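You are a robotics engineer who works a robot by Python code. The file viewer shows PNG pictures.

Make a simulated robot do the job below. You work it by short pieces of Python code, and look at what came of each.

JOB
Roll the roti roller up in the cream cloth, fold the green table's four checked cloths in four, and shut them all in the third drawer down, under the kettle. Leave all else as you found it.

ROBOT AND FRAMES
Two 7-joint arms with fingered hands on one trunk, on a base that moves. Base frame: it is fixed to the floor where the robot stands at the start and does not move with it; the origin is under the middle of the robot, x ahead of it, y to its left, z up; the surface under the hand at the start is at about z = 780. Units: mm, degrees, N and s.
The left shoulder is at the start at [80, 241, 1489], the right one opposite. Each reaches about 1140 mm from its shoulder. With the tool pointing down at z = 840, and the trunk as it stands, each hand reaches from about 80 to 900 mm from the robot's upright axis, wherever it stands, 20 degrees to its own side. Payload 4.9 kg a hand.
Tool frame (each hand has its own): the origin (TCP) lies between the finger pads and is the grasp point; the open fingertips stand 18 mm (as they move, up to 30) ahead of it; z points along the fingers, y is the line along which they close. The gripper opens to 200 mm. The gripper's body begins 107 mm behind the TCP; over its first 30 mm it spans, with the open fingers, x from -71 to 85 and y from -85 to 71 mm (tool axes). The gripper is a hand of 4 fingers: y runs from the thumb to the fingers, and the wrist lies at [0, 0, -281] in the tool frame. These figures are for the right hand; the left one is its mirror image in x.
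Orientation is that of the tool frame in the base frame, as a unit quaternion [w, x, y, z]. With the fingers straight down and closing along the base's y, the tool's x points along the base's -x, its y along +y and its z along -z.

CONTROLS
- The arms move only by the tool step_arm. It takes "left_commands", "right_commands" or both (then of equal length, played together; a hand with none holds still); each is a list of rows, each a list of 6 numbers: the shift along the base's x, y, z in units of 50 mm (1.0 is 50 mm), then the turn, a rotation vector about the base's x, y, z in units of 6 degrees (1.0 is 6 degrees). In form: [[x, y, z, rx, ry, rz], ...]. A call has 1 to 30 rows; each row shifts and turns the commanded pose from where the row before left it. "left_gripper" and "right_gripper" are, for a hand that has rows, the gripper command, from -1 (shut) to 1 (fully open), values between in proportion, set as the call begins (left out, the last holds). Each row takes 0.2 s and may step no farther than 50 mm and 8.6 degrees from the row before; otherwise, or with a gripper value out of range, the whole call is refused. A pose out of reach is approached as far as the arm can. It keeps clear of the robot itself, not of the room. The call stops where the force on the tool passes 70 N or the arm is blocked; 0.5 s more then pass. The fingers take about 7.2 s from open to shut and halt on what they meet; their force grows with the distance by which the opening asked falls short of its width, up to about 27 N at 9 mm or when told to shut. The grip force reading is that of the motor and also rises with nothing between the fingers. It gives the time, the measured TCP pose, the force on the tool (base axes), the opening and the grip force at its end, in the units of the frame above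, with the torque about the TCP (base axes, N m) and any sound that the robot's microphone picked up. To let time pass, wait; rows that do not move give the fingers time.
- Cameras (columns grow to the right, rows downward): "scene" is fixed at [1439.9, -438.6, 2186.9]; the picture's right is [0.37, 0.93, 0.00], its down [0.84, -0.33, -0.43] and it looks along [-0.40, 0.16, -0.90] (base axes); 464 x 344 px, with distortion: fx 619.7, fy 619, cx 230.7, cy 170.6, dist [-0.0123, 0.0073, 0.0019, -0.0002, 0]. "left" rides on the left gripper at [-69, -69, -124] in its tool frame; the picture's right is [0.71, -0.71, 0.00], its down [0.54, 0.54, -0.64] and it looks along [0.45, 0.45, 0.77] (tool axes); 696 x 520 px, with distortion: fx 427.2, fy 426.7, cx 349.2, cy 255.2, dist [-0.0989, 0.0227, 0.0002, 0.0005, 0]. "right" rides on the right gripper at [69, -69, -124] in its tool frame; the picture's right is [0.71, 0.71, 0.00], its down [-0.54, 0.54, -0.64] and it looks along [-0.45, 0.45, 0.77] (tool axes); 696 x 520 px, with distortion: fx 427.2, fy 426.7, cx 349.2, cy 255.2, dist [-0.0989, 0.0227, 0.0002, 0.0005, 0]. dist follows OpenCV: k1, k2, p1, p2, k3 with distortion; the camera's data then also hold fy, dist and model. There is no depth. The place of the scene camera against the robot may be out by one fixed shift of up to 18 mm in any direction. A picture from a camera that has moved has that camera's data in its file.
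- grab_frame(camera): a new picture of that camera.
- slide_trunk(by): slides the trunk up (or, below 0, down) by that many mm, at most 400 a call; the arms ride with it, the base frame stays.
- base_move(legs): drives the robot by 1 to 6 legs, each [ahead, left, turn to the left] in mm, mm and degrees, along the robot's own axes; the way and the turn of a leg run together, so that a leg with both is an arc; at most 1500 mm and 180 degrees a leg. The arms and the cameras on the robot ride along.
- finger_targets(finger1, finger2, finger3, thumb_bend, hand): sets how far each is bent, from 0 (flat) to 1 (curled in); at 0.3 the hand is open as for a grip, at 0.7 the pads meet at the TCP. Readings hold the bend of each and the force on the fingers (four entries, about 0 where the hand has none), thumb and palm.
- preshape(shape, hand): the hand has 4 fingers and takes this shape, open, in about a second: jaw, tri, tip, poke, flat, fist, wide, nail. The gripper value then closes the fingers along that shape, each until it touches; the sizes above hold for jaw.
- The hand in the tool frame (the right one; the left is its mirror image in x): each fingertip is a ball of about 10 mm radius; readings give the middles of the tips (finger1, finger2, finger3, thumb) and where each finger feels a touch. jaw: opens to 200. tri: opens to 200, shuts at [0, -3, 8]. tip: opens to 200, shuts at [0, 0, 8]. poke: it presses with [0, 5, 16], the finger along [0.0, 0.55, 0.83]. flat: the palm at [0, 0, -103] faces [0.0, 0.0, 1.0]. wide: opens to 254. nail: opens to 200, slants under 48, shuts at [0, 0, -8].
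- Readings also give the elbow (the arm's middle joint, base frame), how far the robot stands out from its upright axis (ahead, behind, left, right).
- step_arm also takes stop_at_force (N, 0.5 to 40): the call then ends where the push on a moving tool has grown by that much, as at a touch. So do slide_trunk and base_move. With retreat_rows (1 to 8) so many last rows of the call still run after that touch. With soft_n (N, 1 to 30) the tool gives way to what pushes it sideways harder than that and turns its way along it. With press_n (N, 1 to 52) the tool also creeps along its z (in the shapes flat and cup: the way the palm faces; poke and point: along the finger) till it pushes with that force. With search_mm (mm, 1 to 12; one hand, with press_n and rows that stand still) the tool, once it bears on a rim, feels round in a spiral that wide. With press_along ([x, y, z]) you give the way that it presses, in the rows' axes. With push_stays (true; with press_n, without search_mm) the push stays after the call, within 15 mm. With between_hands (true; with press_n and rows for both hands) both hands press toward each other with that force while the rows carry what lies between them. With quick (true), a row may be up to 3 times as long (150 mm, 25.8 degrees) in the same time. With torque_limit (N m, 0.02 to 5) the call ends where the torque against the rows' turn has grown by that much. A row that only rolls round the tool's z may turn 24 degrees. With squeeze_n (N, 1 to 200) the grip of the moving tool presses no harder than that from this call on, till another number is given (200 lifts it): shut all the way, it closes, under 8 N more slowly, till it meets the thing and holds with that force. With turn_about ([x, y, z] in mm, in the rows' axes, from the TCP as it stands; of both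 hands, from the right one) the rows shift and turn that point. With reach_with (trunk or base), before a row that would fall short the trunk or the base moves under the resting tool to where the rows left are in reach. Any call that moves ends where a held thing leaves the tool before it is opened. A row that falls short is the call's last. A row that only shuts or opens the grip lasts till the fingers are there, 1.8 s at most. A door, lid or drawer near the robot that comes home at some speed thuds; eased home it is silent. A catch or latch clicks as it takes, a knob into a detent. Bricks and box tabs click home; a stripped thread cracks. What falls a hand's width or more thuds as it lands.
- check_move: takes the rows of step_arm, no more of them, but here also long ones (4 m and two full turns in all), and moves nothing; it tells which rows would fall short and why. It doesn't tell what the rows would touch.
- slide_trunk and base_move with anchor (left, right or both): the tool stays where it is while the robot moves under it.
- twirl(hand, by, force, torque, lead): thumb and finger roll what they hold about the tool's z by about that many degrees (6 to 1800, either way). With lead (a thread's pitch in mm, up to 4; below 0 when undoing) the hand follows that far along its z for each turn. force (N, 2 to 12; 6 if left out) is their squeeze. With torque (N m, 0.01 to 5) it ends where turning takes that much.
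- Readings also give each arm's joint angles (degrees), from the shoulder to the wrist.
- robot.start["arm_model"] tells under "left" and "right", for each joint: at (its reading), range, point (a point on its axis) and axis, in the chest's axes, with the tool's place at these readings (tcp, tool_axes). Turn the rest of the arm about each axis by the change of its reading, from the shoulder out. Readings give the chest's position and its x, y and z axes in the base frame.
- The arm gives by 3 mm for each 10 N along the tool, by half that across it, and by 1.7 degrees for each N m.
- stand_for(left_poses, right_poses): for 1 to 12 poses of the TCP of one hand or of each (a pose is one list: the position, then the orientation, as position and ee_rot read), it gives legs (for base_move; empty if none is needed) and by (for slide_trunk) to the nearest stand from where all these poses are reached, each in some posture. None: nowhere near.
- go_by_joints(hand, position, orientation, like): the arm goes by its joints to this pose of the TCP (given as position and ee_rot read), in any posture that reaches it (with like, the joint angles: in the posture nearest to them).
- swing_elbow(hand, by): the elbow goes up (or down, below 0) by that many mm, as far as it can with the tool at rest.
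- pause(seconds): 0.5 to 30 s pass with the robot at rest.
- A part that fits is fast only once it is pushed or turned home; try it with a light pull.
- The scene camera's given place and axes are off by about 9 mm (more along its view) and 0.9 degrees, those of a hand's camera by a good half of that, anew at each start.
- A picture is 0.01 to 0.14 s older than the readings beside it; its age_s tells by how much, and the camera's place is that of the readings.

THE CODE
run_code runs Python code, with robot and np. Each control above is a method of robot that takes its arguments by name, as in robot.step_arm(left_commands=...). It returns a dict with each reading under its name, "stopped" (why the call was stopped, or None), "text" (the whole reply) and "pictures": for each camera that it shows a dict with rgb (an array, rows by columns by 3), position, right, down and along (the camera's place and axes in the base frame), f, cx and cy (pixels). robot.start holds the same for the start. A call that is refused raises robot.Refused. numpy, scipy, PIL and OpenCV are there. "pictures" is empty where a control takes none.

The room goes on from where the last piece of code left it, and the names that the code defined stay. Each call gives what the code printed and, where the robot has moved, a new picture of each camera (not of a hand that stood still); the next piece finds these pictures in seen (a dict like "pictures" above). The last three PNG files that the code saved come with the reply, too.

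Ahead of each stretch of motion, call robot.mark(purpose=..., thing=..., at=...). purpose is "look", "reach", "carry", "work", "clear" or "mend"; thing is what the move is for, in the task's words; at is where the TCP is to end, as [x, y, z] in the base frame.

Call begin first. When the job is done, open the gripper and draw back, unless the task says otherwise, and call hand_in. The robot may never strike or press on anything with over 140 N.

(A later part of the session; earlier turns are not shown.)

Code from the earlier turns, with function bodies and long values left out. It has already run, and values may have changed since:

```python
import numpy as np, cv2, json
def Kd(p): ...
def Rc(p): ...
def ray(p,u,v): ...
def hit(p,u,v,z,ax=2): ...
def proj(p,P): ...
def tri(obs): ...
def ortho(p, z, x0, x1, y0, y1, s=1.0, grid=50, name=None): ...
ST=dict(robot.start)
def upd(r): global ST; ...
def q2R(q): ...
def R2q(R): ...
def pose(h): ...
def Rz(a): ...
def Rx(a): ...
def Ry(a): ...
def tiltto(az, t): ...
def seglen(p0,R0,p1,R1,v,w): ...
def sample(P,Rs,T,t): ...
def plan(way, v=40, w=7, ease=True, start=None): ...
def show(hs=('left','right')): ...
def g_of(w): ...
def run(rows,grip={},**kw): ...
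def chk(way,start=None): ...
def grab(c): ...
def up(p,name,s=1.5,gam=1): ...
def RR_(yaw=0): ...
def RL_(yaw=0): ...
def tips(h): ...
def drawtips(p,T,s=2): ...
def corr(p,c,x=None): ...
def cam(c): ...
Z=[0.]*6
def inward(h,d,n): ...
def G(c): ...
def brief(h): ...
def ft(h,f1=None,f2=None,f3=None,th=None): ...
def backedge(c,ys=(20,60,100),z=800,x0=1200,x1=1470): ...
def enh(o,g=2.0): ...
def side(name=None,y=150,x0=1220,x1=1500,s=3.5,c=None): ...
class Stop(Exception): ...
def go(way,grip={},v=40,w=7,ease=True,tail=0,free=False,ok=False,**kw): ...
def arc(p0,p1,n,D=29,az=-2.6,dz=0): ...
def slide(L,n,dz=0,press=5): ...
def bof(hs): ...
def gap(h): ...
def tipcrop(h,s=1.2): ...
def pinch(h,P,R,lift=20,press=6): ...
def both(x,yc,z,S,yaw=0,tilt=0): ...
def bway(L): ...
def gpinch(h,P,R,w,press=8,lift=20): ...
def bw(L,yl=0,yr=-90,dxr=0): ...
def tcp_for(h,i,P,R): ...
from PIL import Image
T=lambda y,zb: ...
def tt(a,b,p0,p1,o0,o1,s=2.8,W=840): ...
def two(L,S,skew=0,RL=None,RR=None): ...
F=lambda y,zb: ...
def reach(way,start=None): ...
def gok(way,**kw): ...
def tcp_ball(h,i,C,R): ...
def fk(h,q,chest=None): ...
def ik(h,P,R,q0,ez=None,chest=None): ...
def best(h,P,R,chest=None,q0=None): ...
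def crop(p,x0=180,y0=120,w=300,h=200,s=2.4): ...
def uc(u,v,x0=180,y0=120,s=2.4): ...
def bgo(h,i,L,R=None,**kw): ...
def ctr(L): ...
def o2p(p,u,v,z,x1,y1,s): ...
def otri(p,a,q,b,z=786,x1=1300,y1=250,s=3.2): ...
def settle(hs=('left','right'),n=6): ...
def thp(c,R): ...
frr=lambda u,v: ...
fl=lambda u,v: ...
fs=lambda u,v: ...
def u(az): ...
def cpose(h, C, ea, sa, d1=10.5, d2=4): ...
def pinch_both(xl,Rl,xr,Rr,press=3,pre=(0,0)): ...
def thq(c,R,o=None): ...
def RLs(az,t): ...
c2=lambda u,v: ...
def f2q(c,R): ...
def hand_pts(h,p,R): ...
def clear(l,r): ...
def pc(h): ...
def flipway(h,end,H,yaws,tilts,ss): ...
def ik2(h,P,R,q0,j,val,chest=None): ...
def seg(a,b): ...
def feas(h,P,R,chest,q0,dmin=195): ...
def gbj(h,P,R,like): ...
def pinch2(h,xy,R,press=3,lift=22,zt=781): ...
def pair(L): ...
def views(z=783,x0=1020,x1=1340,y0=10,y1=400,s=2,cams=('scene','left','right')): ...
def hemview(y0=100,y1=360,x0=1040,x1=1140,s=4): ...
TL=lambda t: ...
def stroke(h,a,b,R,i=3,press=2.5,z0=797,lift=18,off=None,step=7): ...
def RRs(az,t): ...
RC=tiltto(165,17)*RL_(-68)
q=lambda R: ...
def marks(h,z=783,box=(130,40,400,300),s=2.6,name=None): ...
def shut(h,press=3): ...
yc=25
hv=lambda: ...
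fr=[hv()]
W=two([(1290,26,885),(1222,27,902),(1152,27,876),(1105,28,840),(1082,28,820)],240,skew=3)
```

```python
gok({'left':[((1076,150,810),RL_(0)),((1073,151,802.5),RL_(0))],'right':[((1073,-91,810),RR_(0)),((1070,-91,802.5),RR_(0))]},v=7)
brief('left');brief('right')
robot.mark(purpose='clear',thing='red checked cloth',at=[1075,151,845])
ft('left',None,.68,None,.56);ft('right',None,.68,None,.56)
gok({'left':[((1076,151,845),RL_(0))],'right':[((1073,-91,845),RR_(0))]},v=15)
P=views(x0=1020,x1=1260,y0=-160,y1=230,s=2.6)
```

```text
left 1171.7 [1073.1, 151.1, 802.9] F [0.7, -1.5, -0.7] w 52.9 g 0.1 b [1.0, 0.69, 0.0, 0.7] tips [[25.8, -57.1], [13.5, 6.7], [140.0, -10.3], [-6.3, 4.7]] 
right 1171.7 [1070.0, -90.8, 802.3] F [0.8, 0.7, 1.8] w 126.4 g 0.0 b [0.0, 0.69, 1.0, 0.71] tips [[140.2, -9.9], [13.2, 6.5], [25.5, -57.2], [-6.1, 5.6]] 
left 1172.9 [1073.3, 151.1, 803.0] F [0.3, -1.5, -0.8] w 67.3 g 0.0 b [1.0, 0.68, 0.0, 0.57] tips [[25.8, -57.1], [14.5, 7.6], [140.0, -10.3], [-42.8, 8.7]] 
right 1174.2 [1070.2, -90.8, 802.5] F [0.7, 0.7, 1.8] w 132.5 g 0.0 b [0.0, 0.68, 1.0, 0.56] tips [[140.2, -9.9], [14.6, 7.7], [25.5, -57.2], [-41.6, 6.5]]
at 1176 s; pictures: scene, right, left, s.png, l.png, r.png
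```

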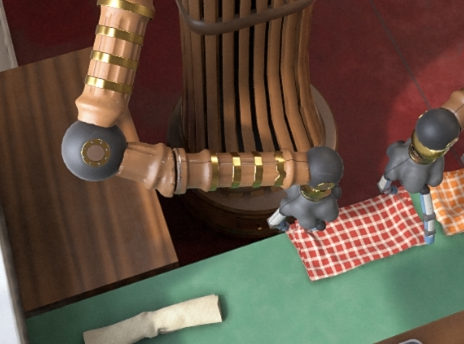

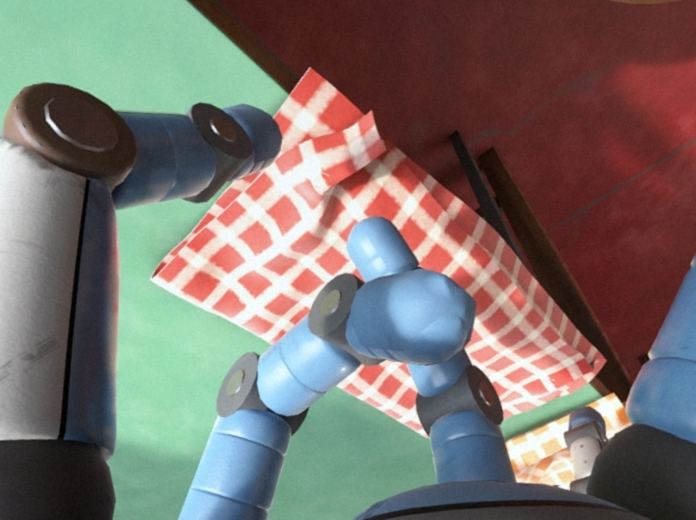

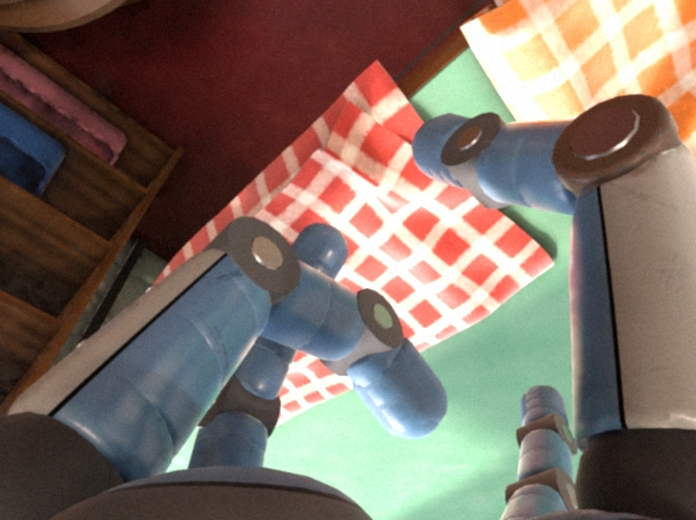

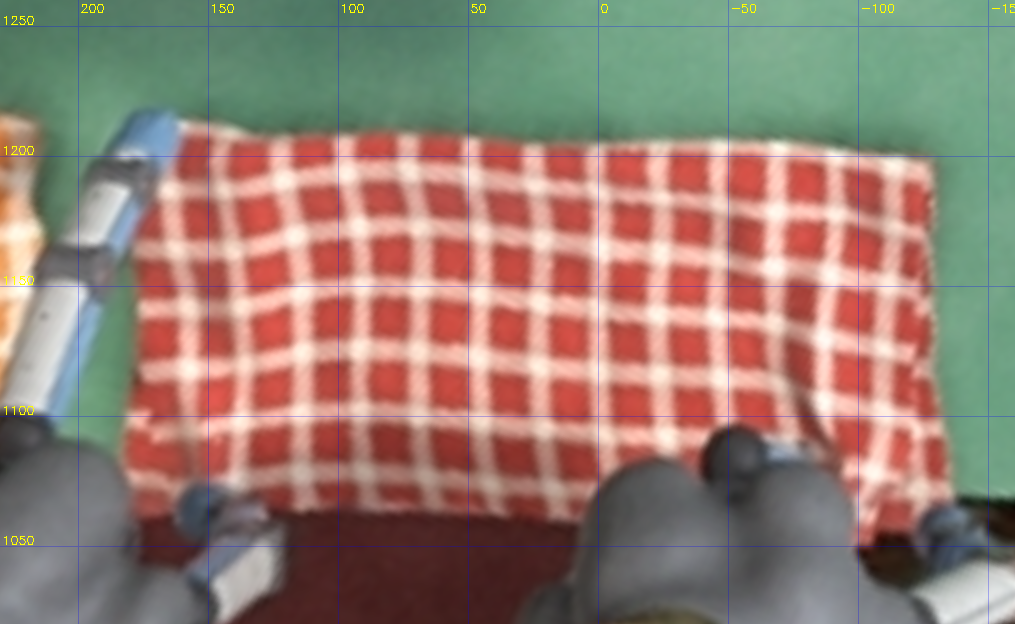

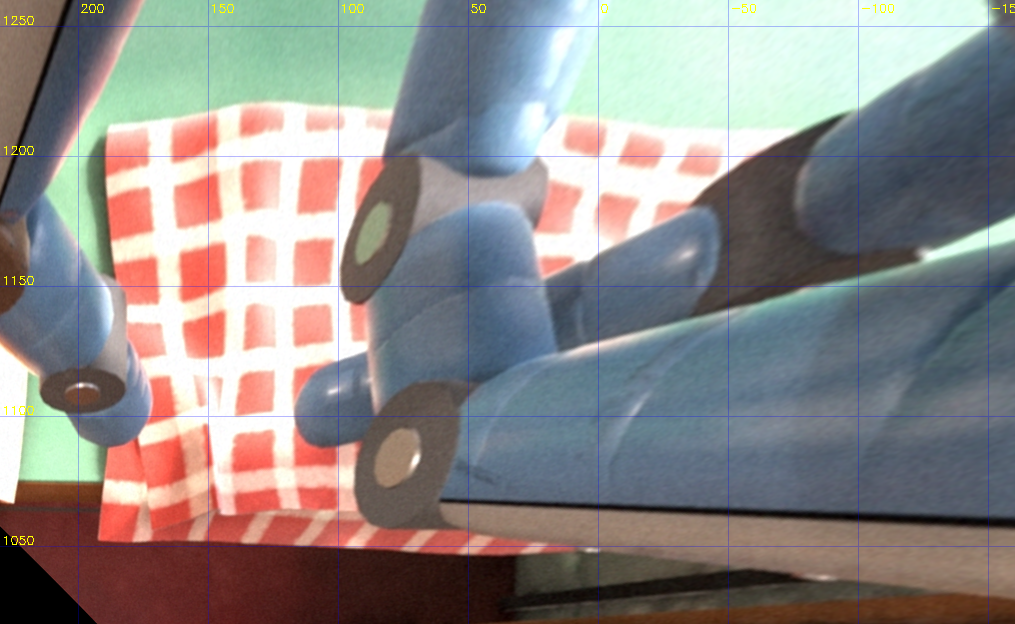

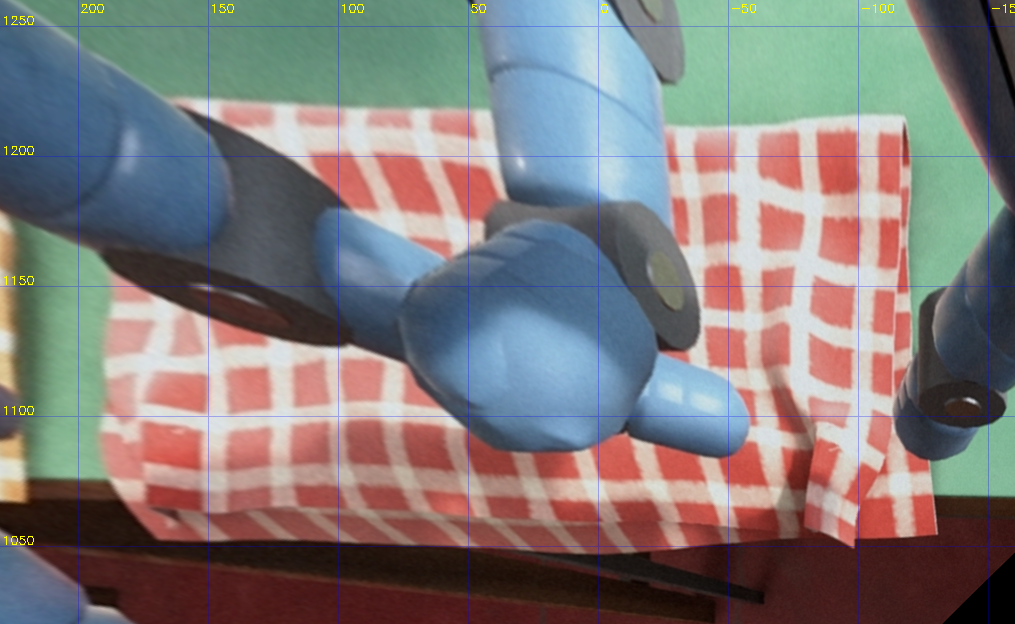

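```python
def stroke(h,a,b,R,i=3,press=2.5,z0=796,lift=18,step=7):
    o=np.array(ST[h+'_fingertips'][i],float)
    A=np.array([a[0],a[1],0.]);q=lambda c:(np.array(c,float)-R.apply(o),R)
    gok({h:[q(A+[0,0,z0+14]),q(A+[0,0,z0-2])]},v=18,w=8)
    run({h:[Z]*2},press_n=press,press_along=[0,0,-1]);f=ST[h+'_wrist_force']
    d=np.array(b,float)-np.array(a,float);n=max(2,int(np.ceil(np.linalg.norm(d)/step)))
    run({h:[[d[0]/n/50,d[1]/n/50,0,0,0,0]]*n},press_n=press,press_along=[0,0,-1]);print('F',f,ST[h+'_wrist_force'],tips(h)[i].round(1))
    if lift: gok({h:[(pose(h)[0]+[0,0,lift],None)]},v=15)
robot.mark(purpose='work',thing='red checked cloth',at=[1080,-90,808])
stroke('right',(1078,-102),(1080,-132),tiltto(90,13)*RR_(0),lift=35)
stroke('left',(1088,166),(1086,184),tiltto(270,13)*RL_(0),lift=35)
P=views(x0=1020,x1=1260,y0=-160,y1=230,s=2.6)
```

```text
F [-0.7, -0.6, 1.8] [0.2, 3.0, 0.5] [1080.6 -131.3  792.1]
F [-1.4, -1.4, 0.0] [-0.2, -2.8, 1.9] [1085.3  181.1  793.3]
at 1185 s; pictures: scene, right, left, s.png, l.png, r.png
```

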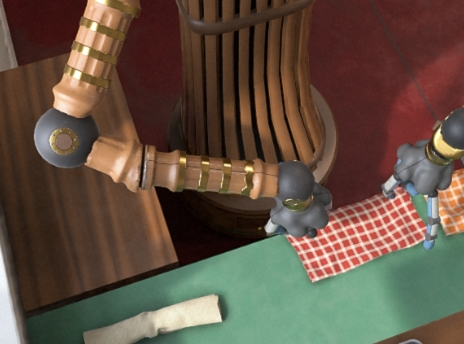

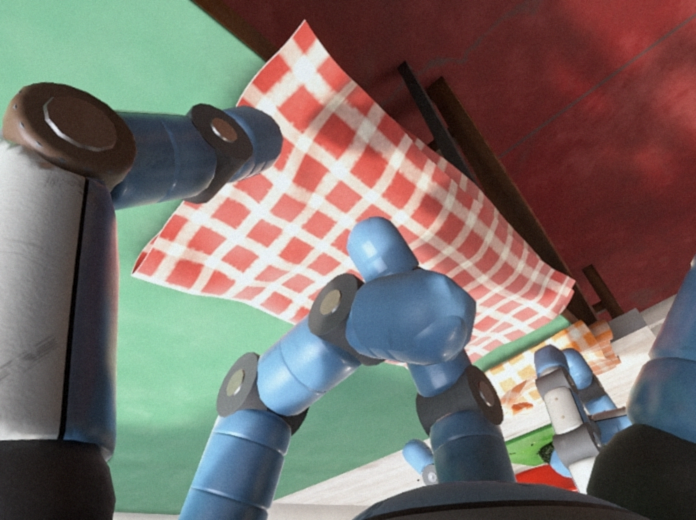

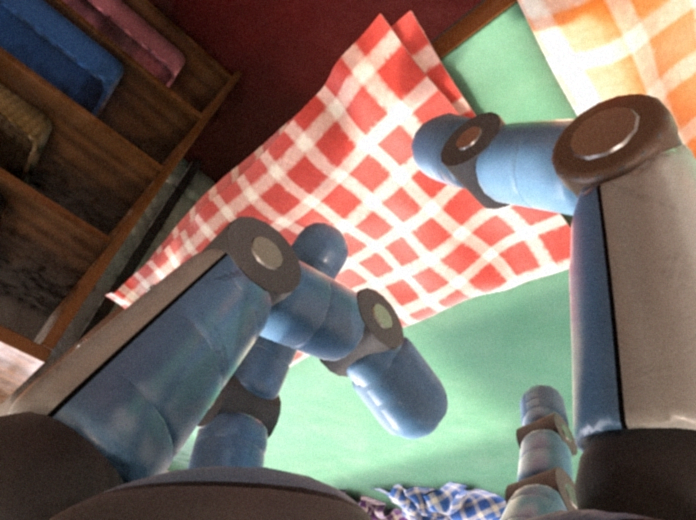

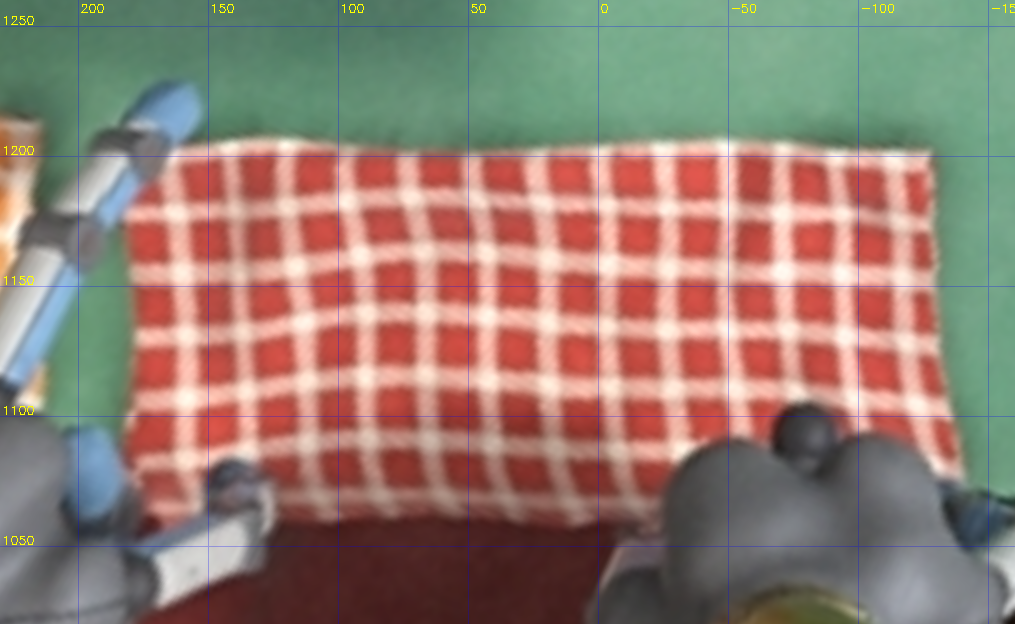

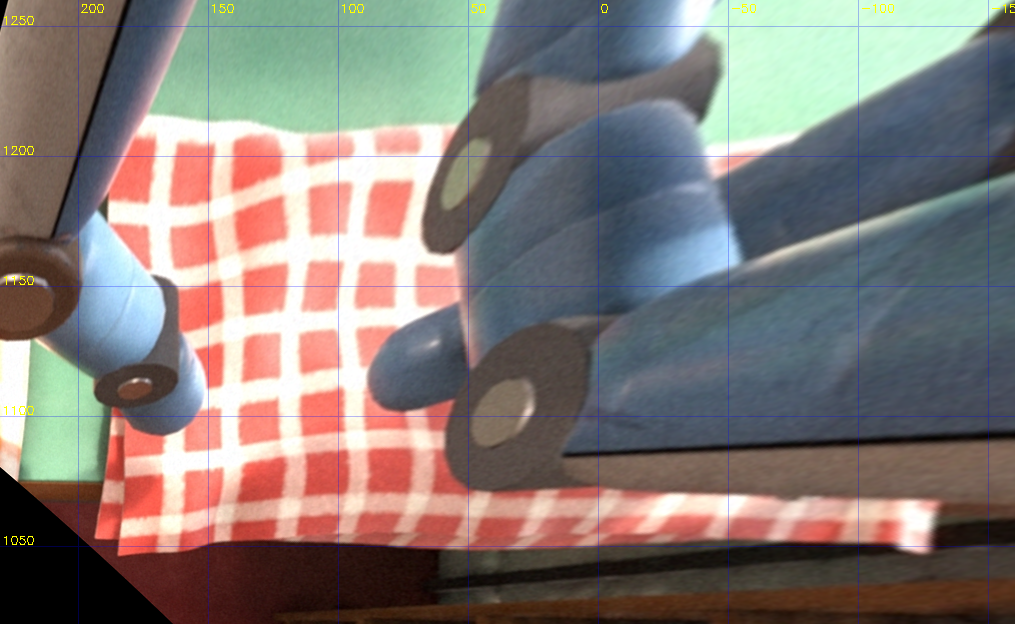

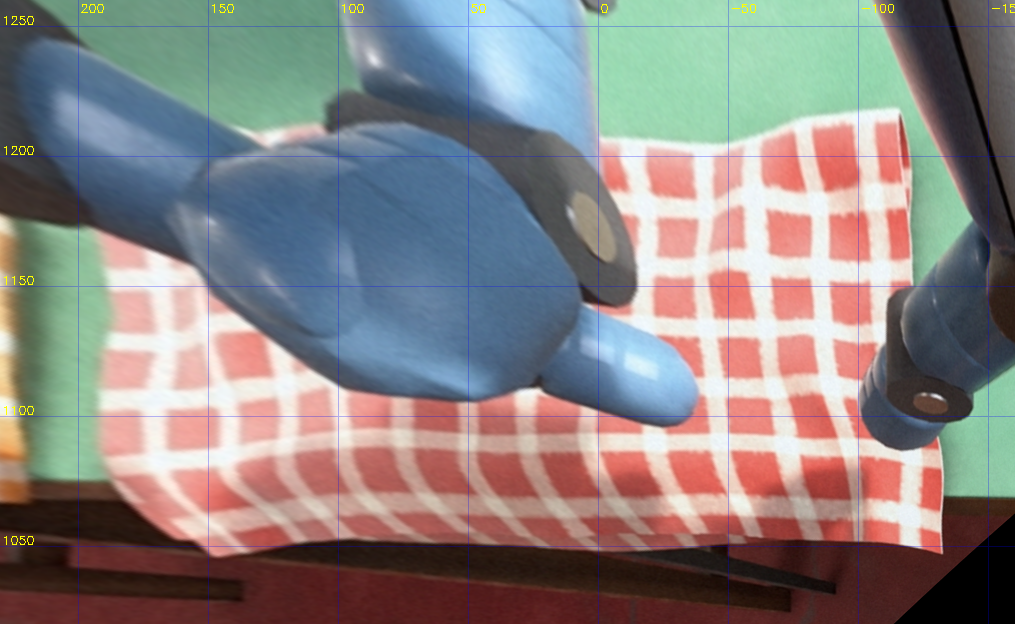

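```python
xe,ys=1069.6,-117
cx,cy=1204,-110
robot.mark(purpose='reach',thing='red checked cloth',at=[1090,-100,800])
ft('right',None,.68,None,.625);ft('left',None,.68,None,.625)
W={'right':[thq((xe-30,ys-4,818),RRs(-62,25)),thq((xe-39,ys-9,786),RRs(-35,46)),thq((xe-31,ys-5,766),RRs(-35,49))],
   'left':[((1190,60,880),tiltto(170,8)*RL_(-35)),f2q((cx+40,cy+28,850),RC),f2q((cx+24,cy-1,814),RC)]}
print([clear(a,b)[0] for a,b in zip(W['left'],W['right'])])
gok(W,v=22,w=7);brief('left');brief('right');print(ST['left_joint angles'],ST['right_joint angles'])
pl=G('left');pr=G('right')
Image.fromarray(ortho(pl,790,cx-80,cx+70,cy-70,cy+80,5,10)).save('l.png');Image.fromarray(crop(pr,200,100,s=3)).save('r.png')
```

```text
right 1186.5 [1080.0, -90.4, 843.7] F [0.6, 0.2, -1.8] w 128.9 g 0.1 b [0.0, 0.68, 1.0, 0.62] tips [[140.2, -9.9], [14.6, 7.7], [25.5, -57.2], [-28.0, 6.3]] 
left 1187.8 [1085.6, 142.6, 843.7] F [-1.4, 0.2, -1.6] w 58.7 g 0.1 b [1.0, 0.68, 0.0, 0.62] tips [[25.8, -57.1], [14.5, 7.6], [140.0, -10.3], [-26.8, 6.1]] 
[138, 174, 144]
left 1192.4 [1217.7, -106.2, 825.7] F [-0.8, -1.5, -1.0] w 58.3 g 0.1 b [1.0, 0.68, 0.0, 0.62] tips [[25.8, -57.1], [14.5, 7.6], [140.0, -10.3], [-26.8, 6.1]] 
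right 1192.4 [1049.4, -114.7, 791.3] F [0.1, -0.6, -0.6] w 128.9 g 0.1 b [0.0, 0.68, 1.0, 0.63] tips [[140.2, -9.9], [14.6, 7.7], [25.5, -57.2], [-26.5, 6.7]] 
[-9.1, 61.9, -85.3, 39.4, 77.4, -85.3, 26.9] [98.6, 45.8, -147.0, 115.4, -1.5, -30.4, 32.4]
at 1192 s; pictures: scene, right, left, l.png, r.png
```

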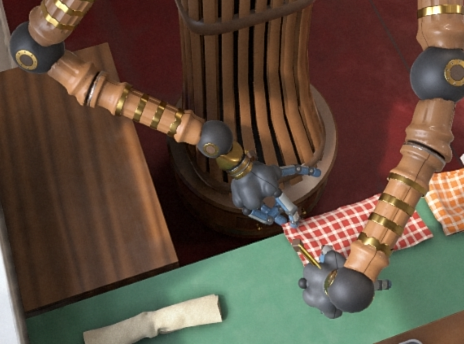

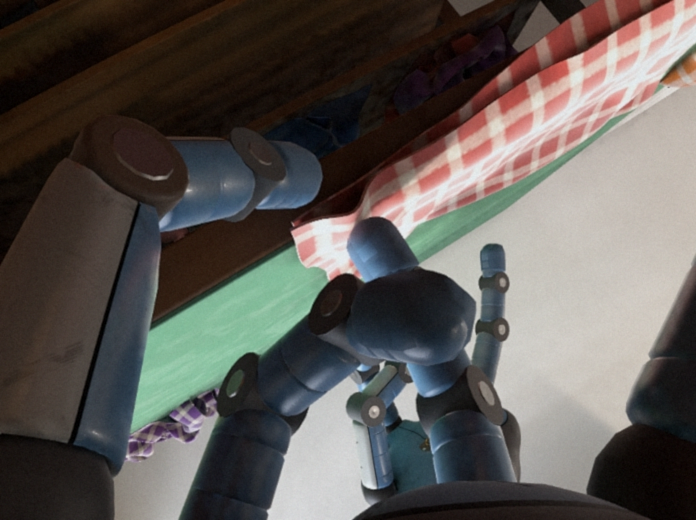

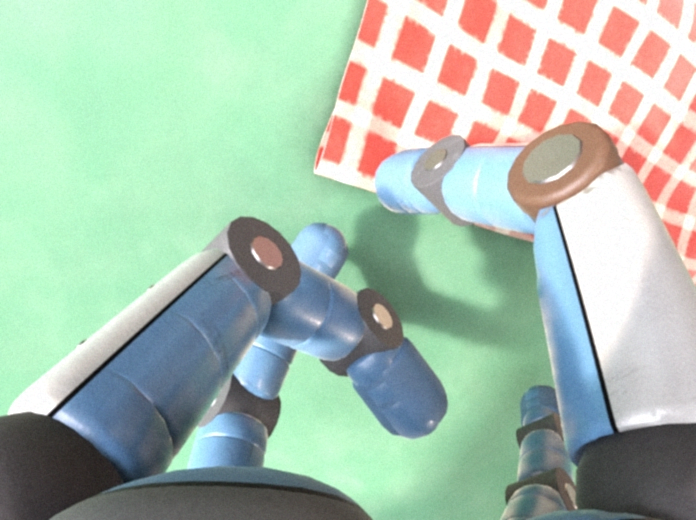

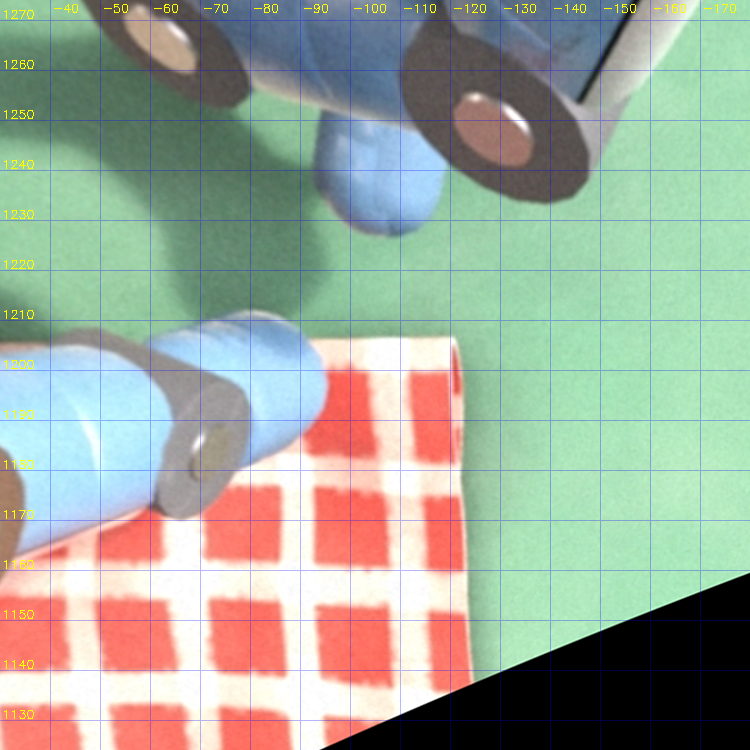

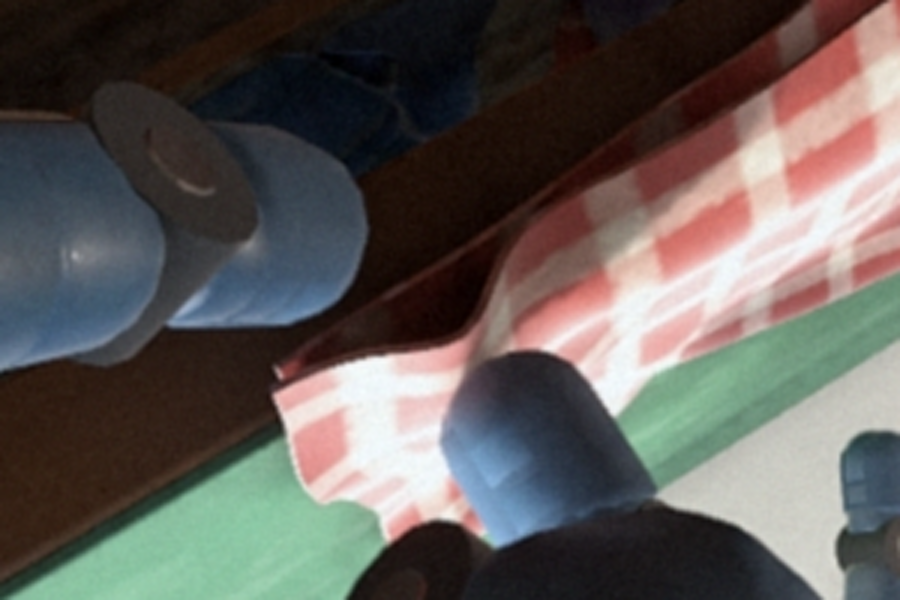

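```python
def scoopR(xe,ys):
    fr=[]
    gok({'right':[thq((xe-22,ys-3,768.5),RRs(-35,53)),thq((xe-10.5,ys,771),RRs(-35,51)),thq((xe-10.5,ys,781),RRs(-35,43)),thq((xe-9,ys+.5,786.5),RRs(-35,36)),thq((xe-5.7,ys+2,790.5),RRs(-35,30))]},v=6,w=4)
    gok({'right':[thq((xe-2.7,ys+3.5,793),RRs(-35,18)),thq((xe-.7,ys+5,794.5),RRs(-35,3))]},v=8,w=5);brief('right');fr.append(crop(G('right'),200,110))
    ft('right',None,.68,None,.68);ft('right',None,.77,None,.77)
    c=pc('right');gok({'right':ctr([(c+[-3,0,10],tiltto(8,32)*RR_(-50))])},v=10,w=6);print('gap',gap('right'));fr.append(crop(G('right'),200,110))
    return fr
def turnL(cx,cy):
    fr=[]
    gok({'left':[f2q((cx+17,cy-3,798),RC),f2q((cx+12,cy-2,792),RC),f2q((cx+2,cy,792),RC)]},v=7);brief('left')
    gok({'left':[f2q((cx-4,cy+1.5,794),RC),f2q((cx-11,cy+3,800),RC)]},v=5);fr.append(crop(G('left'),200,110))
    w=f2q((cx-12,cy+3.5,795),tiltto(165,9)*RL_(-68));print(clear(w,pose('right')))
    gok({'left':[w]},v=5,w=4);brief('left');fr.append(crop(G('left'),200,110))
    return fr
robot.mark(purpose='work',thing='red checked cloth',at=[1092,-97,801])
fr=scoopR(xe,ys)
cx,cy=1206.5,-111
if gap('right')>17: fr+=turnL(cx,cy)
else: fr+=[fr[0]*0]*2
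Image.fromarray(np.vstack([np.hstack(fr[:2]),np.hstack(fr[2:])])).save('o.png')
```

```text
right 1196.6 [1090.8, -96.6, 803.4] F [0.1, 0.1, -0.1] w 128.9 g 0.1 b [0.0, 0.68, 1.0, 0.63] tips [[140.2, -9.9], [14.6, 7.7], [25.5, -57.2], [-26.5, 6.7]] 
right 1197.5 [1090.9, -96.6, 803.3] F [0.1, 0.1, -0.1] w 127.1 g 0.1 b [0.0, 0.68, 1.0, 0.69] tips [[140.2, -9.9], [14.6, 7.7], [25.5, -57.2], [-13.1, 7.1]] 
right 1198.6 [1090.9, -96.6, 803.3] F [0.1, 0.1, -0.1] w 126.4 g 0.0 b [0.0, 0.69, 1.0, 0.7] tips [[140.2, -9.9], [13.9, 6.7], [25.5, -57.2], [-5.7, 6.2]] 
gap 19.524855953373894
left 1202.3 [1197.5, -106.1, 804.5] F [0.1, -1.2, -1.4] w 58.3 g 0.0 b [1.0, 0.68, 0.0, 0.62] tips [[25.8, -57.1], [14.5, 7.6], [140.0, -10.3], [-26.8, 6.1]] 
(50, (np.int64(2), np.int64(1)))
left 1204.7 [1181.7, -102.1, 806.2] F [-0.3, -0.4, -0.4] w 58.3 g 0.1 b [1.0, 0.68, 0.0, 0.62] tips [[25.8, -57.1], [14.5, 7.6], [140.0, -10.3], [-26.8, 6.1]]
at 1205 s; pictures: scene, right, left, o.png
```

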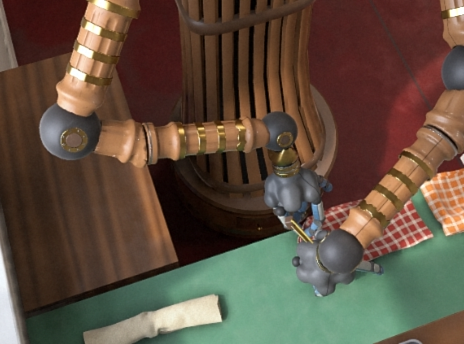

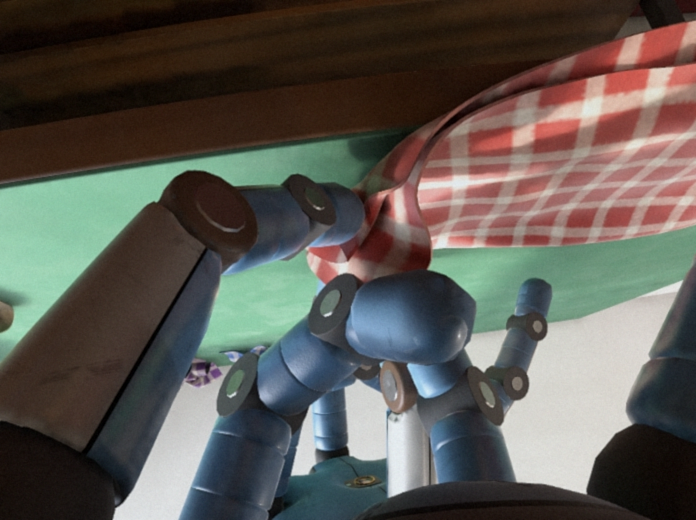

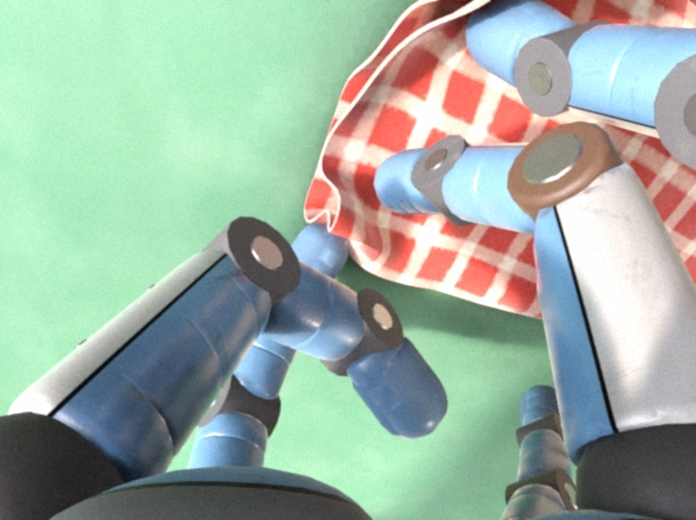

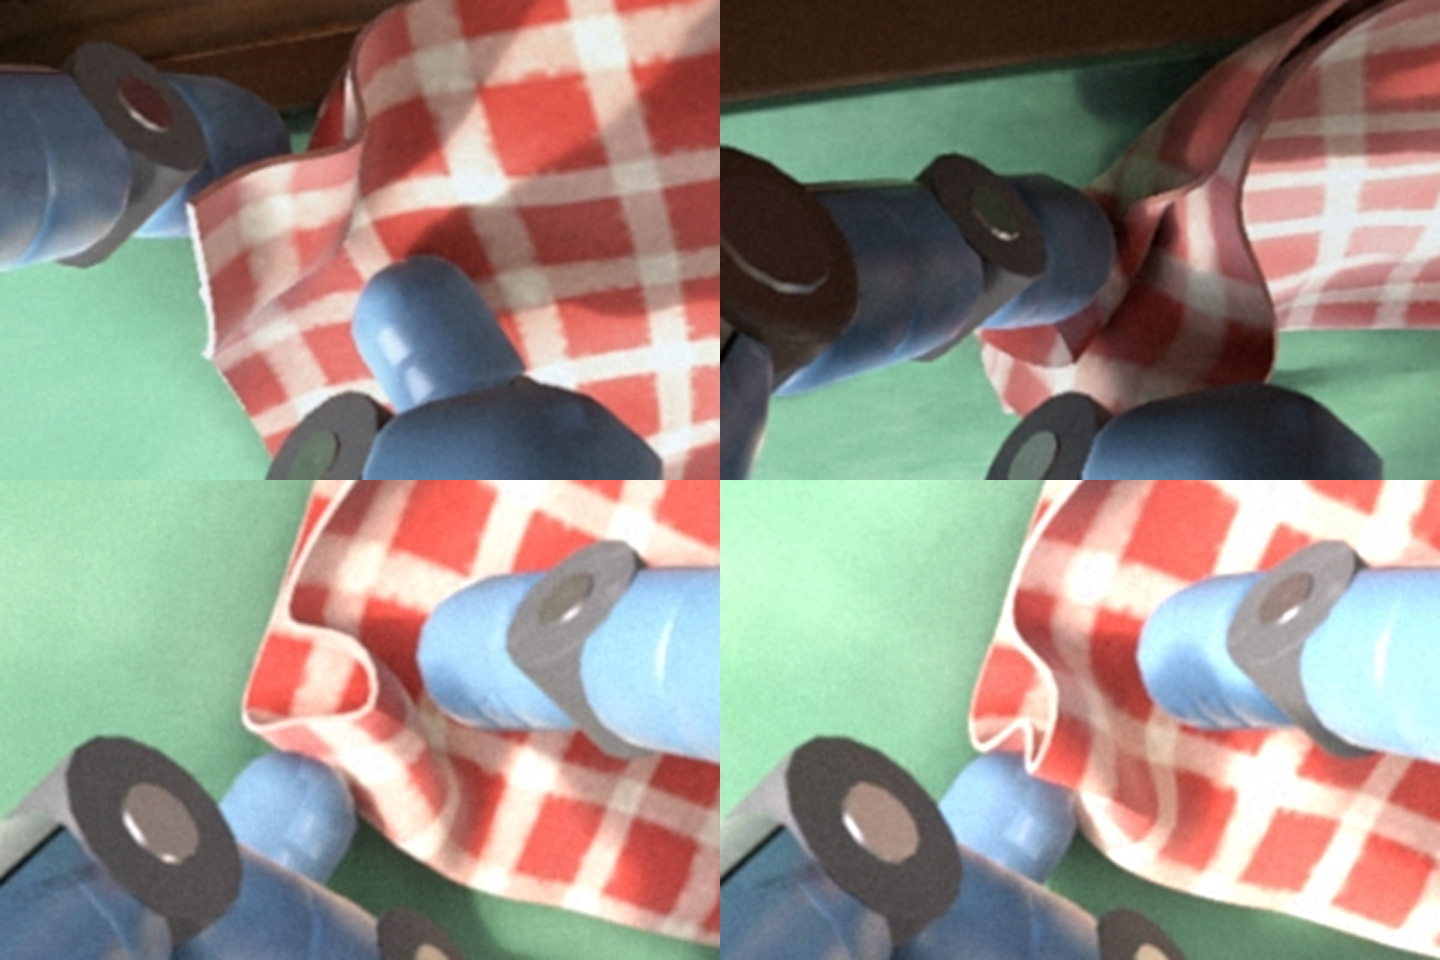

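```python
ft('left',None,.68,None,.68);ft('left',None,.77,None,.77)
gok({'left':[(pose('left')[0]+[0,3,14],None)]},v=8);print(gap('left'),gap('right'),pc('left'),pc('right'))
def flip2(h,end,H,yaws,tilts):
    a=pc(h);end=np.array(end,float);out=[]
    K=[.025,.095,.21,.35,.5,.65,.78,.89,.96,1];Hh=[.31,.59,.81,.95,1,.82,.58,.33,.14,0];S=np.linspace(0,1,11)[1:]
    for k,hh,s in zip(K,Hh,S):
        xy=a[:2]+(end[:2]-a[:2])*k;zb=a[2]+(end[2]-a[2])*k;z=zb+(H-(a[2]+end[2])/2)*hh
        yw=np.interp(s,[0,.5,1],yaws);az=np.interp(s,[0,.5,1],[t[0] for t in tilts]);t=np.interp(s,[0,.5,1],[t[1] for t in tilts])
        out.append(((*xy,z),tiltto(az,t)*(RL_ if h=='left' else RR_)(yw)))
    return ctr(out)
FR=flip2('right',(1074,150,802),878,(-50,-5,15),((8,32),(0,31),(-5,31)))
FL=flip2('left',(1186,149,803),884,(-68,-12,12),((165,9),(180,12),(188,9)))
print([clear(a,b)[0] for a,b in zip(FL,FR)])
robot.mark(purpose='work',thing='red checked cloth',at=[float(v) for v in FR[-1][0].round()])
if gap('left')>17 and reach({'left':FL,'right':FR}):
    gok({'left':FL[:9],'right':FR[:9]},v=18,w=6);print(gap('left'),gap('right'),pc('left'),pc('right'))
    P=views(x0=1020,x1=1260,y0=-40,y1=260,s=3,cams=('scene',))
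```

```text
left 1205.7 [1181.5, -102.3, 806.1] F [-0.3, -0.2, -0.3] w 55.1 g 0.1 b [1.0, 0.68, 0.0, 0.71] tips [[25.8, -57.1], [14.5, 7.6], [140.0, -10.3], [-11.7, 7.5]] 
left 1206.6 [1181.6, -102.3, 806.2] F [-0.2, -0.2, -0.2] w 52.6 g 0.0 b [1.0, 0.69, 0.0, 0.71] tips [[25.8, -57.1], [14.1, 6.8], [140.0, -10.3], [-6.2, 4.8]] 
20.398529358755255 19.524855953373894 [1185.  -100.3  813.2] [1091.5  -94.8  806.6]
[58, 61, 55, 50, 49, 50, 51, 53, 54, 56]
18.578751303572584 19.358202395883765 [1184.8  140.3  813.5] [1077.7  141.5  812.7]
at 1212 s; pictures: scene, right, left, s.png
```

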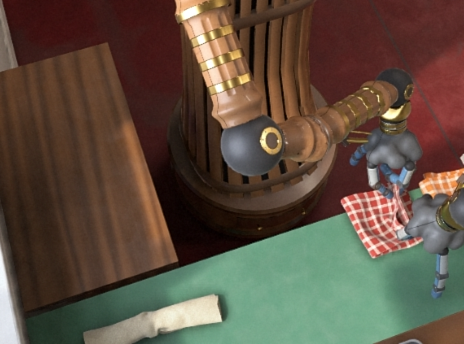

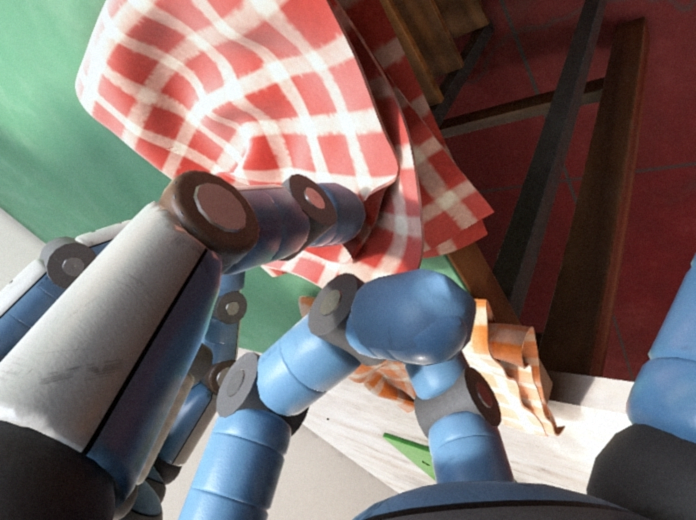

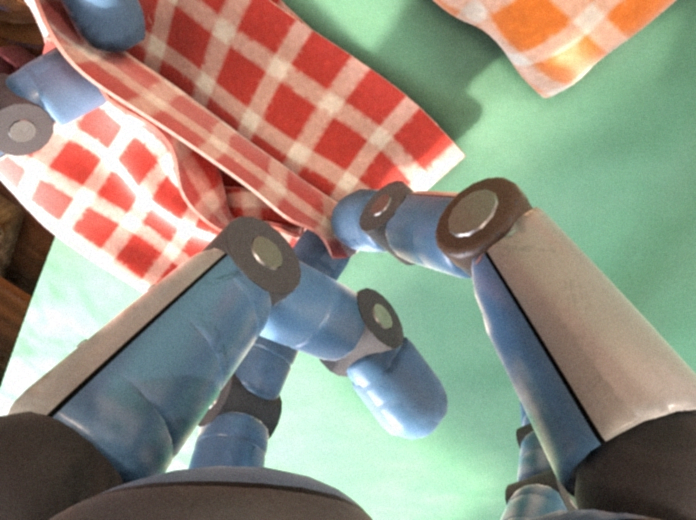

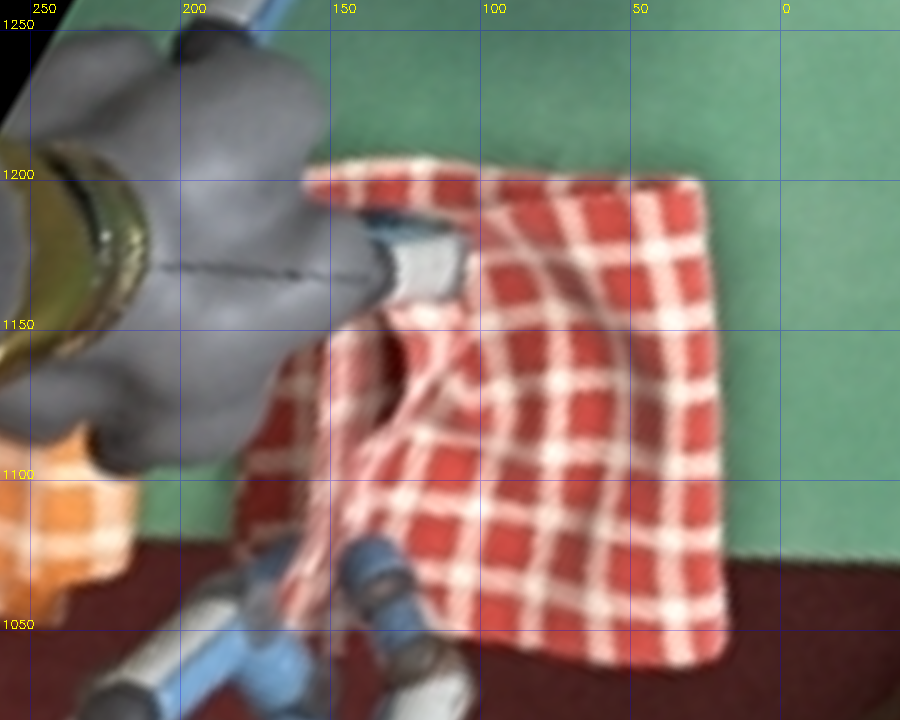

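```python
def releaseFlip(FL,FR,sw=24):
    gok({'left':FL[9:],'right':FR[9:]},v=8,w=4);brief('left');brief('right')
    ft('right',None,.61,None,.68);ft('left',None,.68,None,.61);f0=G('left')['rgb']
    (pL,RL),(pR,RR)=pose('left'),pose('right')
    iL=tips('left')[1];iR=tips('right')[3];oL=np.array(ST['left_fingertips'][1]);oR=np.array(ST['right_fingertips'][3])
    def q(c,R,o): return (c-R.apply(o),R)
    T=lambda t: tiltto(90,t)
    gok({'right':[q(iR+[-1,sw*.5,1],T(9)*RR,oR),q(iR+[-3,sw+4,3],T(16)*RR,oR),q(iR+[-8,sw+8,30],T(12)*RR,oR)],
         'left':[q(iL+[1,sw*.45,1],T(9)*RL,oL),q(iL+[3,sw,3],T(16)*RL,oL),q(iL+[6,sw+4,30],T(12)*RL,oL)]},v=9,w=6);f1=G('left')['rgb']
    Image.fromarray(np.hstack([f0[0:330,:466],f1[0:330,:466]])).resize((1678,594)).save('s.png')
releaseFlip(FL,FR)
robot.mark(purpose='clear',thing='red checked cloth',at=[1170,170,900])
gok({'right':[((1060,-20,890),tiltto(0,12)*RR_(0))],'left':[((1160,175,900),RL_(0))]},v=24)
P=views(z=786,x0=1020,x1=1260,y0=-10,y1=260,s=3,cams=('left','right'))
```

```text
left 1213.0 [1187.5, 153.4, 809.1] F [-5.2, -1.1, -0.5] w 52.2 g 0.0 b [1.0, 0.69, 0.0, 0.71] tips [[25.8, -57.1], [13.9, 6.9], [140.0, -10.3], [-4.6, 5.3]] 
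right 1213.0 [1073.0, 146.2, 807.8] F [7.4, 0.4, 1.1] w 126.4 g 0.1 b [0.0, 0.69, 1.0, 0.71] tips [[140.2, -9.9], [13.3, 7.0], [25.5, -57.2], [-5.1, 5.2]] 
right 1214.9 [1070.1, 145.4, 808.4] F [0.8, 0.9, 1.4] w 126.7 g 0.0 b [0.0, 0.61, 1.0, 0.69] tips [[140.2, -9.9], [32.2, 7.7], [25.5, -57.2], [-11.7, 5.6]] 
left 1216.9 [1189.0, 151.5, 809.5] F [-1.0, -2.1, -0.9] w 59.8 g 0.0 b [1.0, 0.68, 0.0, 0.62] tips [[25.8, -57.1], [13.7, 8.3], [140.0, -10.3], [-29.2, 7.2]]
at 1222 s; pictures: scene, right, left, s.png, l.png, r.png
```

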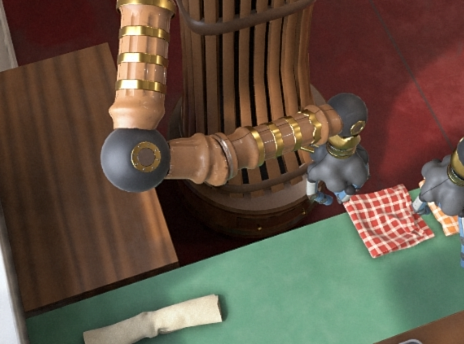

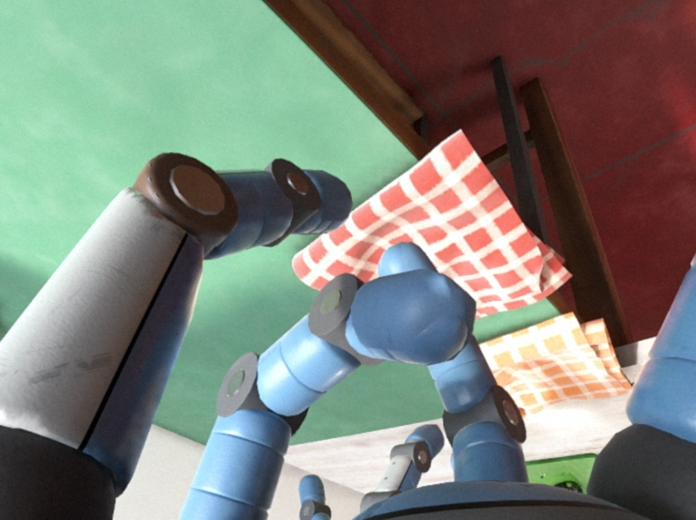

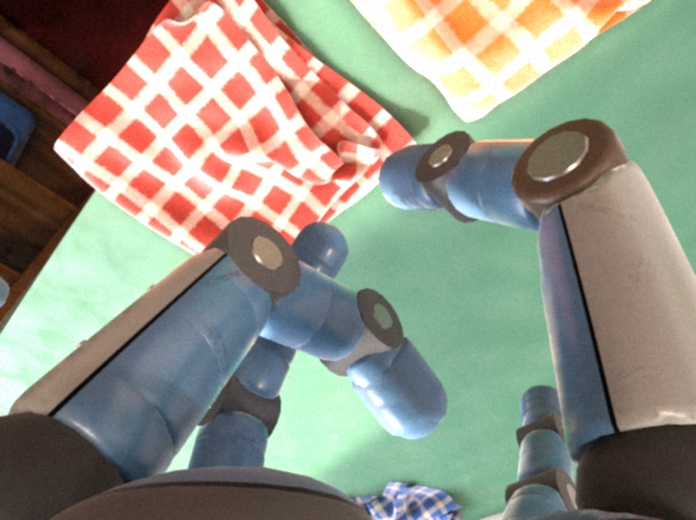

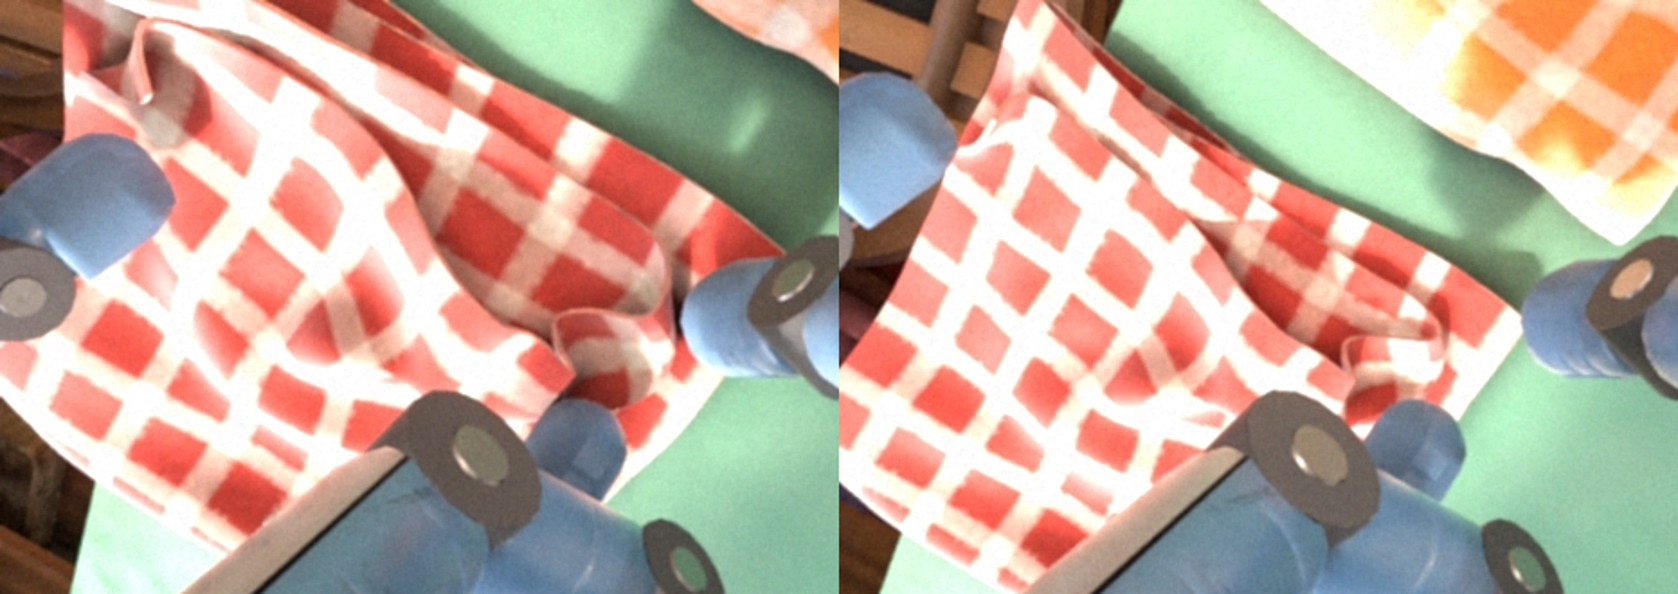

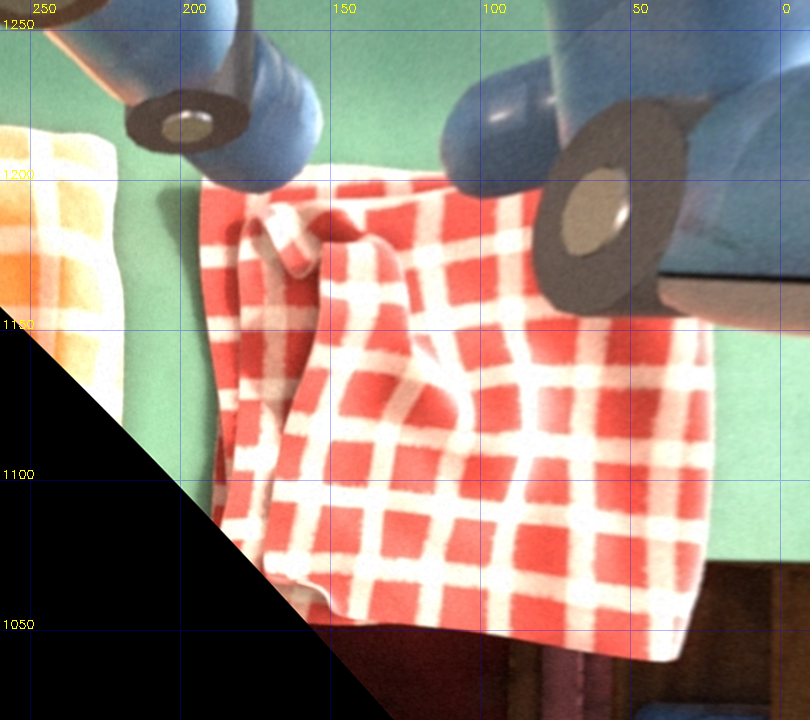

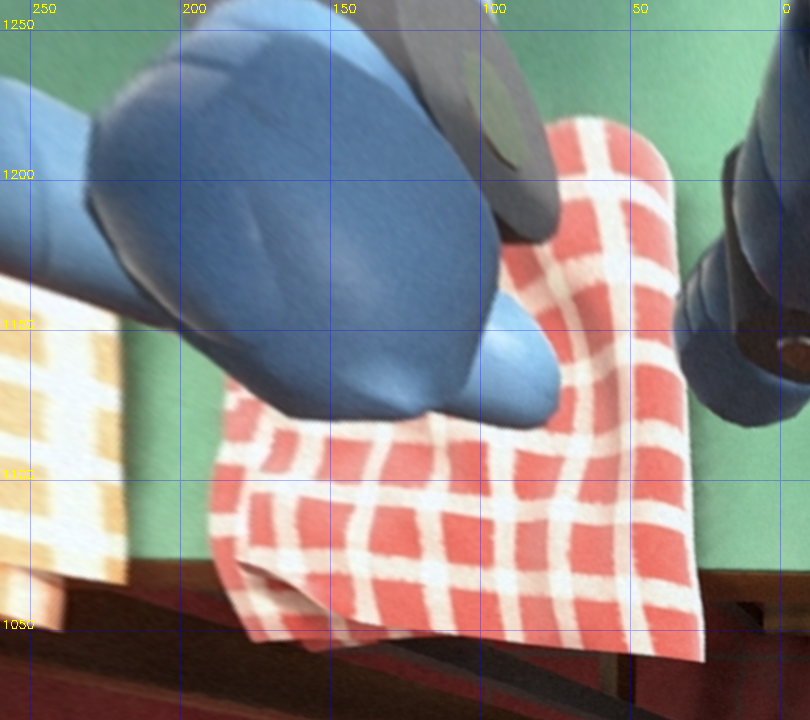

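```python
robot.mark(purpose='work',thing='red checked cloth',at=[1180,140,815])
ft('left',None,.68,None,.585)
stroke('left',(1160,138),(1180,170),tiltto(255,18)*RL_(15),z0=802,lift=45)
P=views(z=788,x0=1020,x1=1260,y0=-10,y1=260,s=3,cams=('left','scene'))
```

```text
left 1223.1 [1160.5, 174.7, 900.6] F [0.4, -1.5, -1.1] w 63.7 g 0.0 b [1.0, 0.68, 0.0, 0.58] tips [[25.8, -57.1], [13.7, 8.3], [140.0, -10.3], [-37.8, 7.7]] 
F [-1.3, -0.4, -1.4] [-1.9, -2.5, 0.2] [1179.6  167.9  794.2]
at 1229 s; pictures: scene, left, l.png, s.png
```

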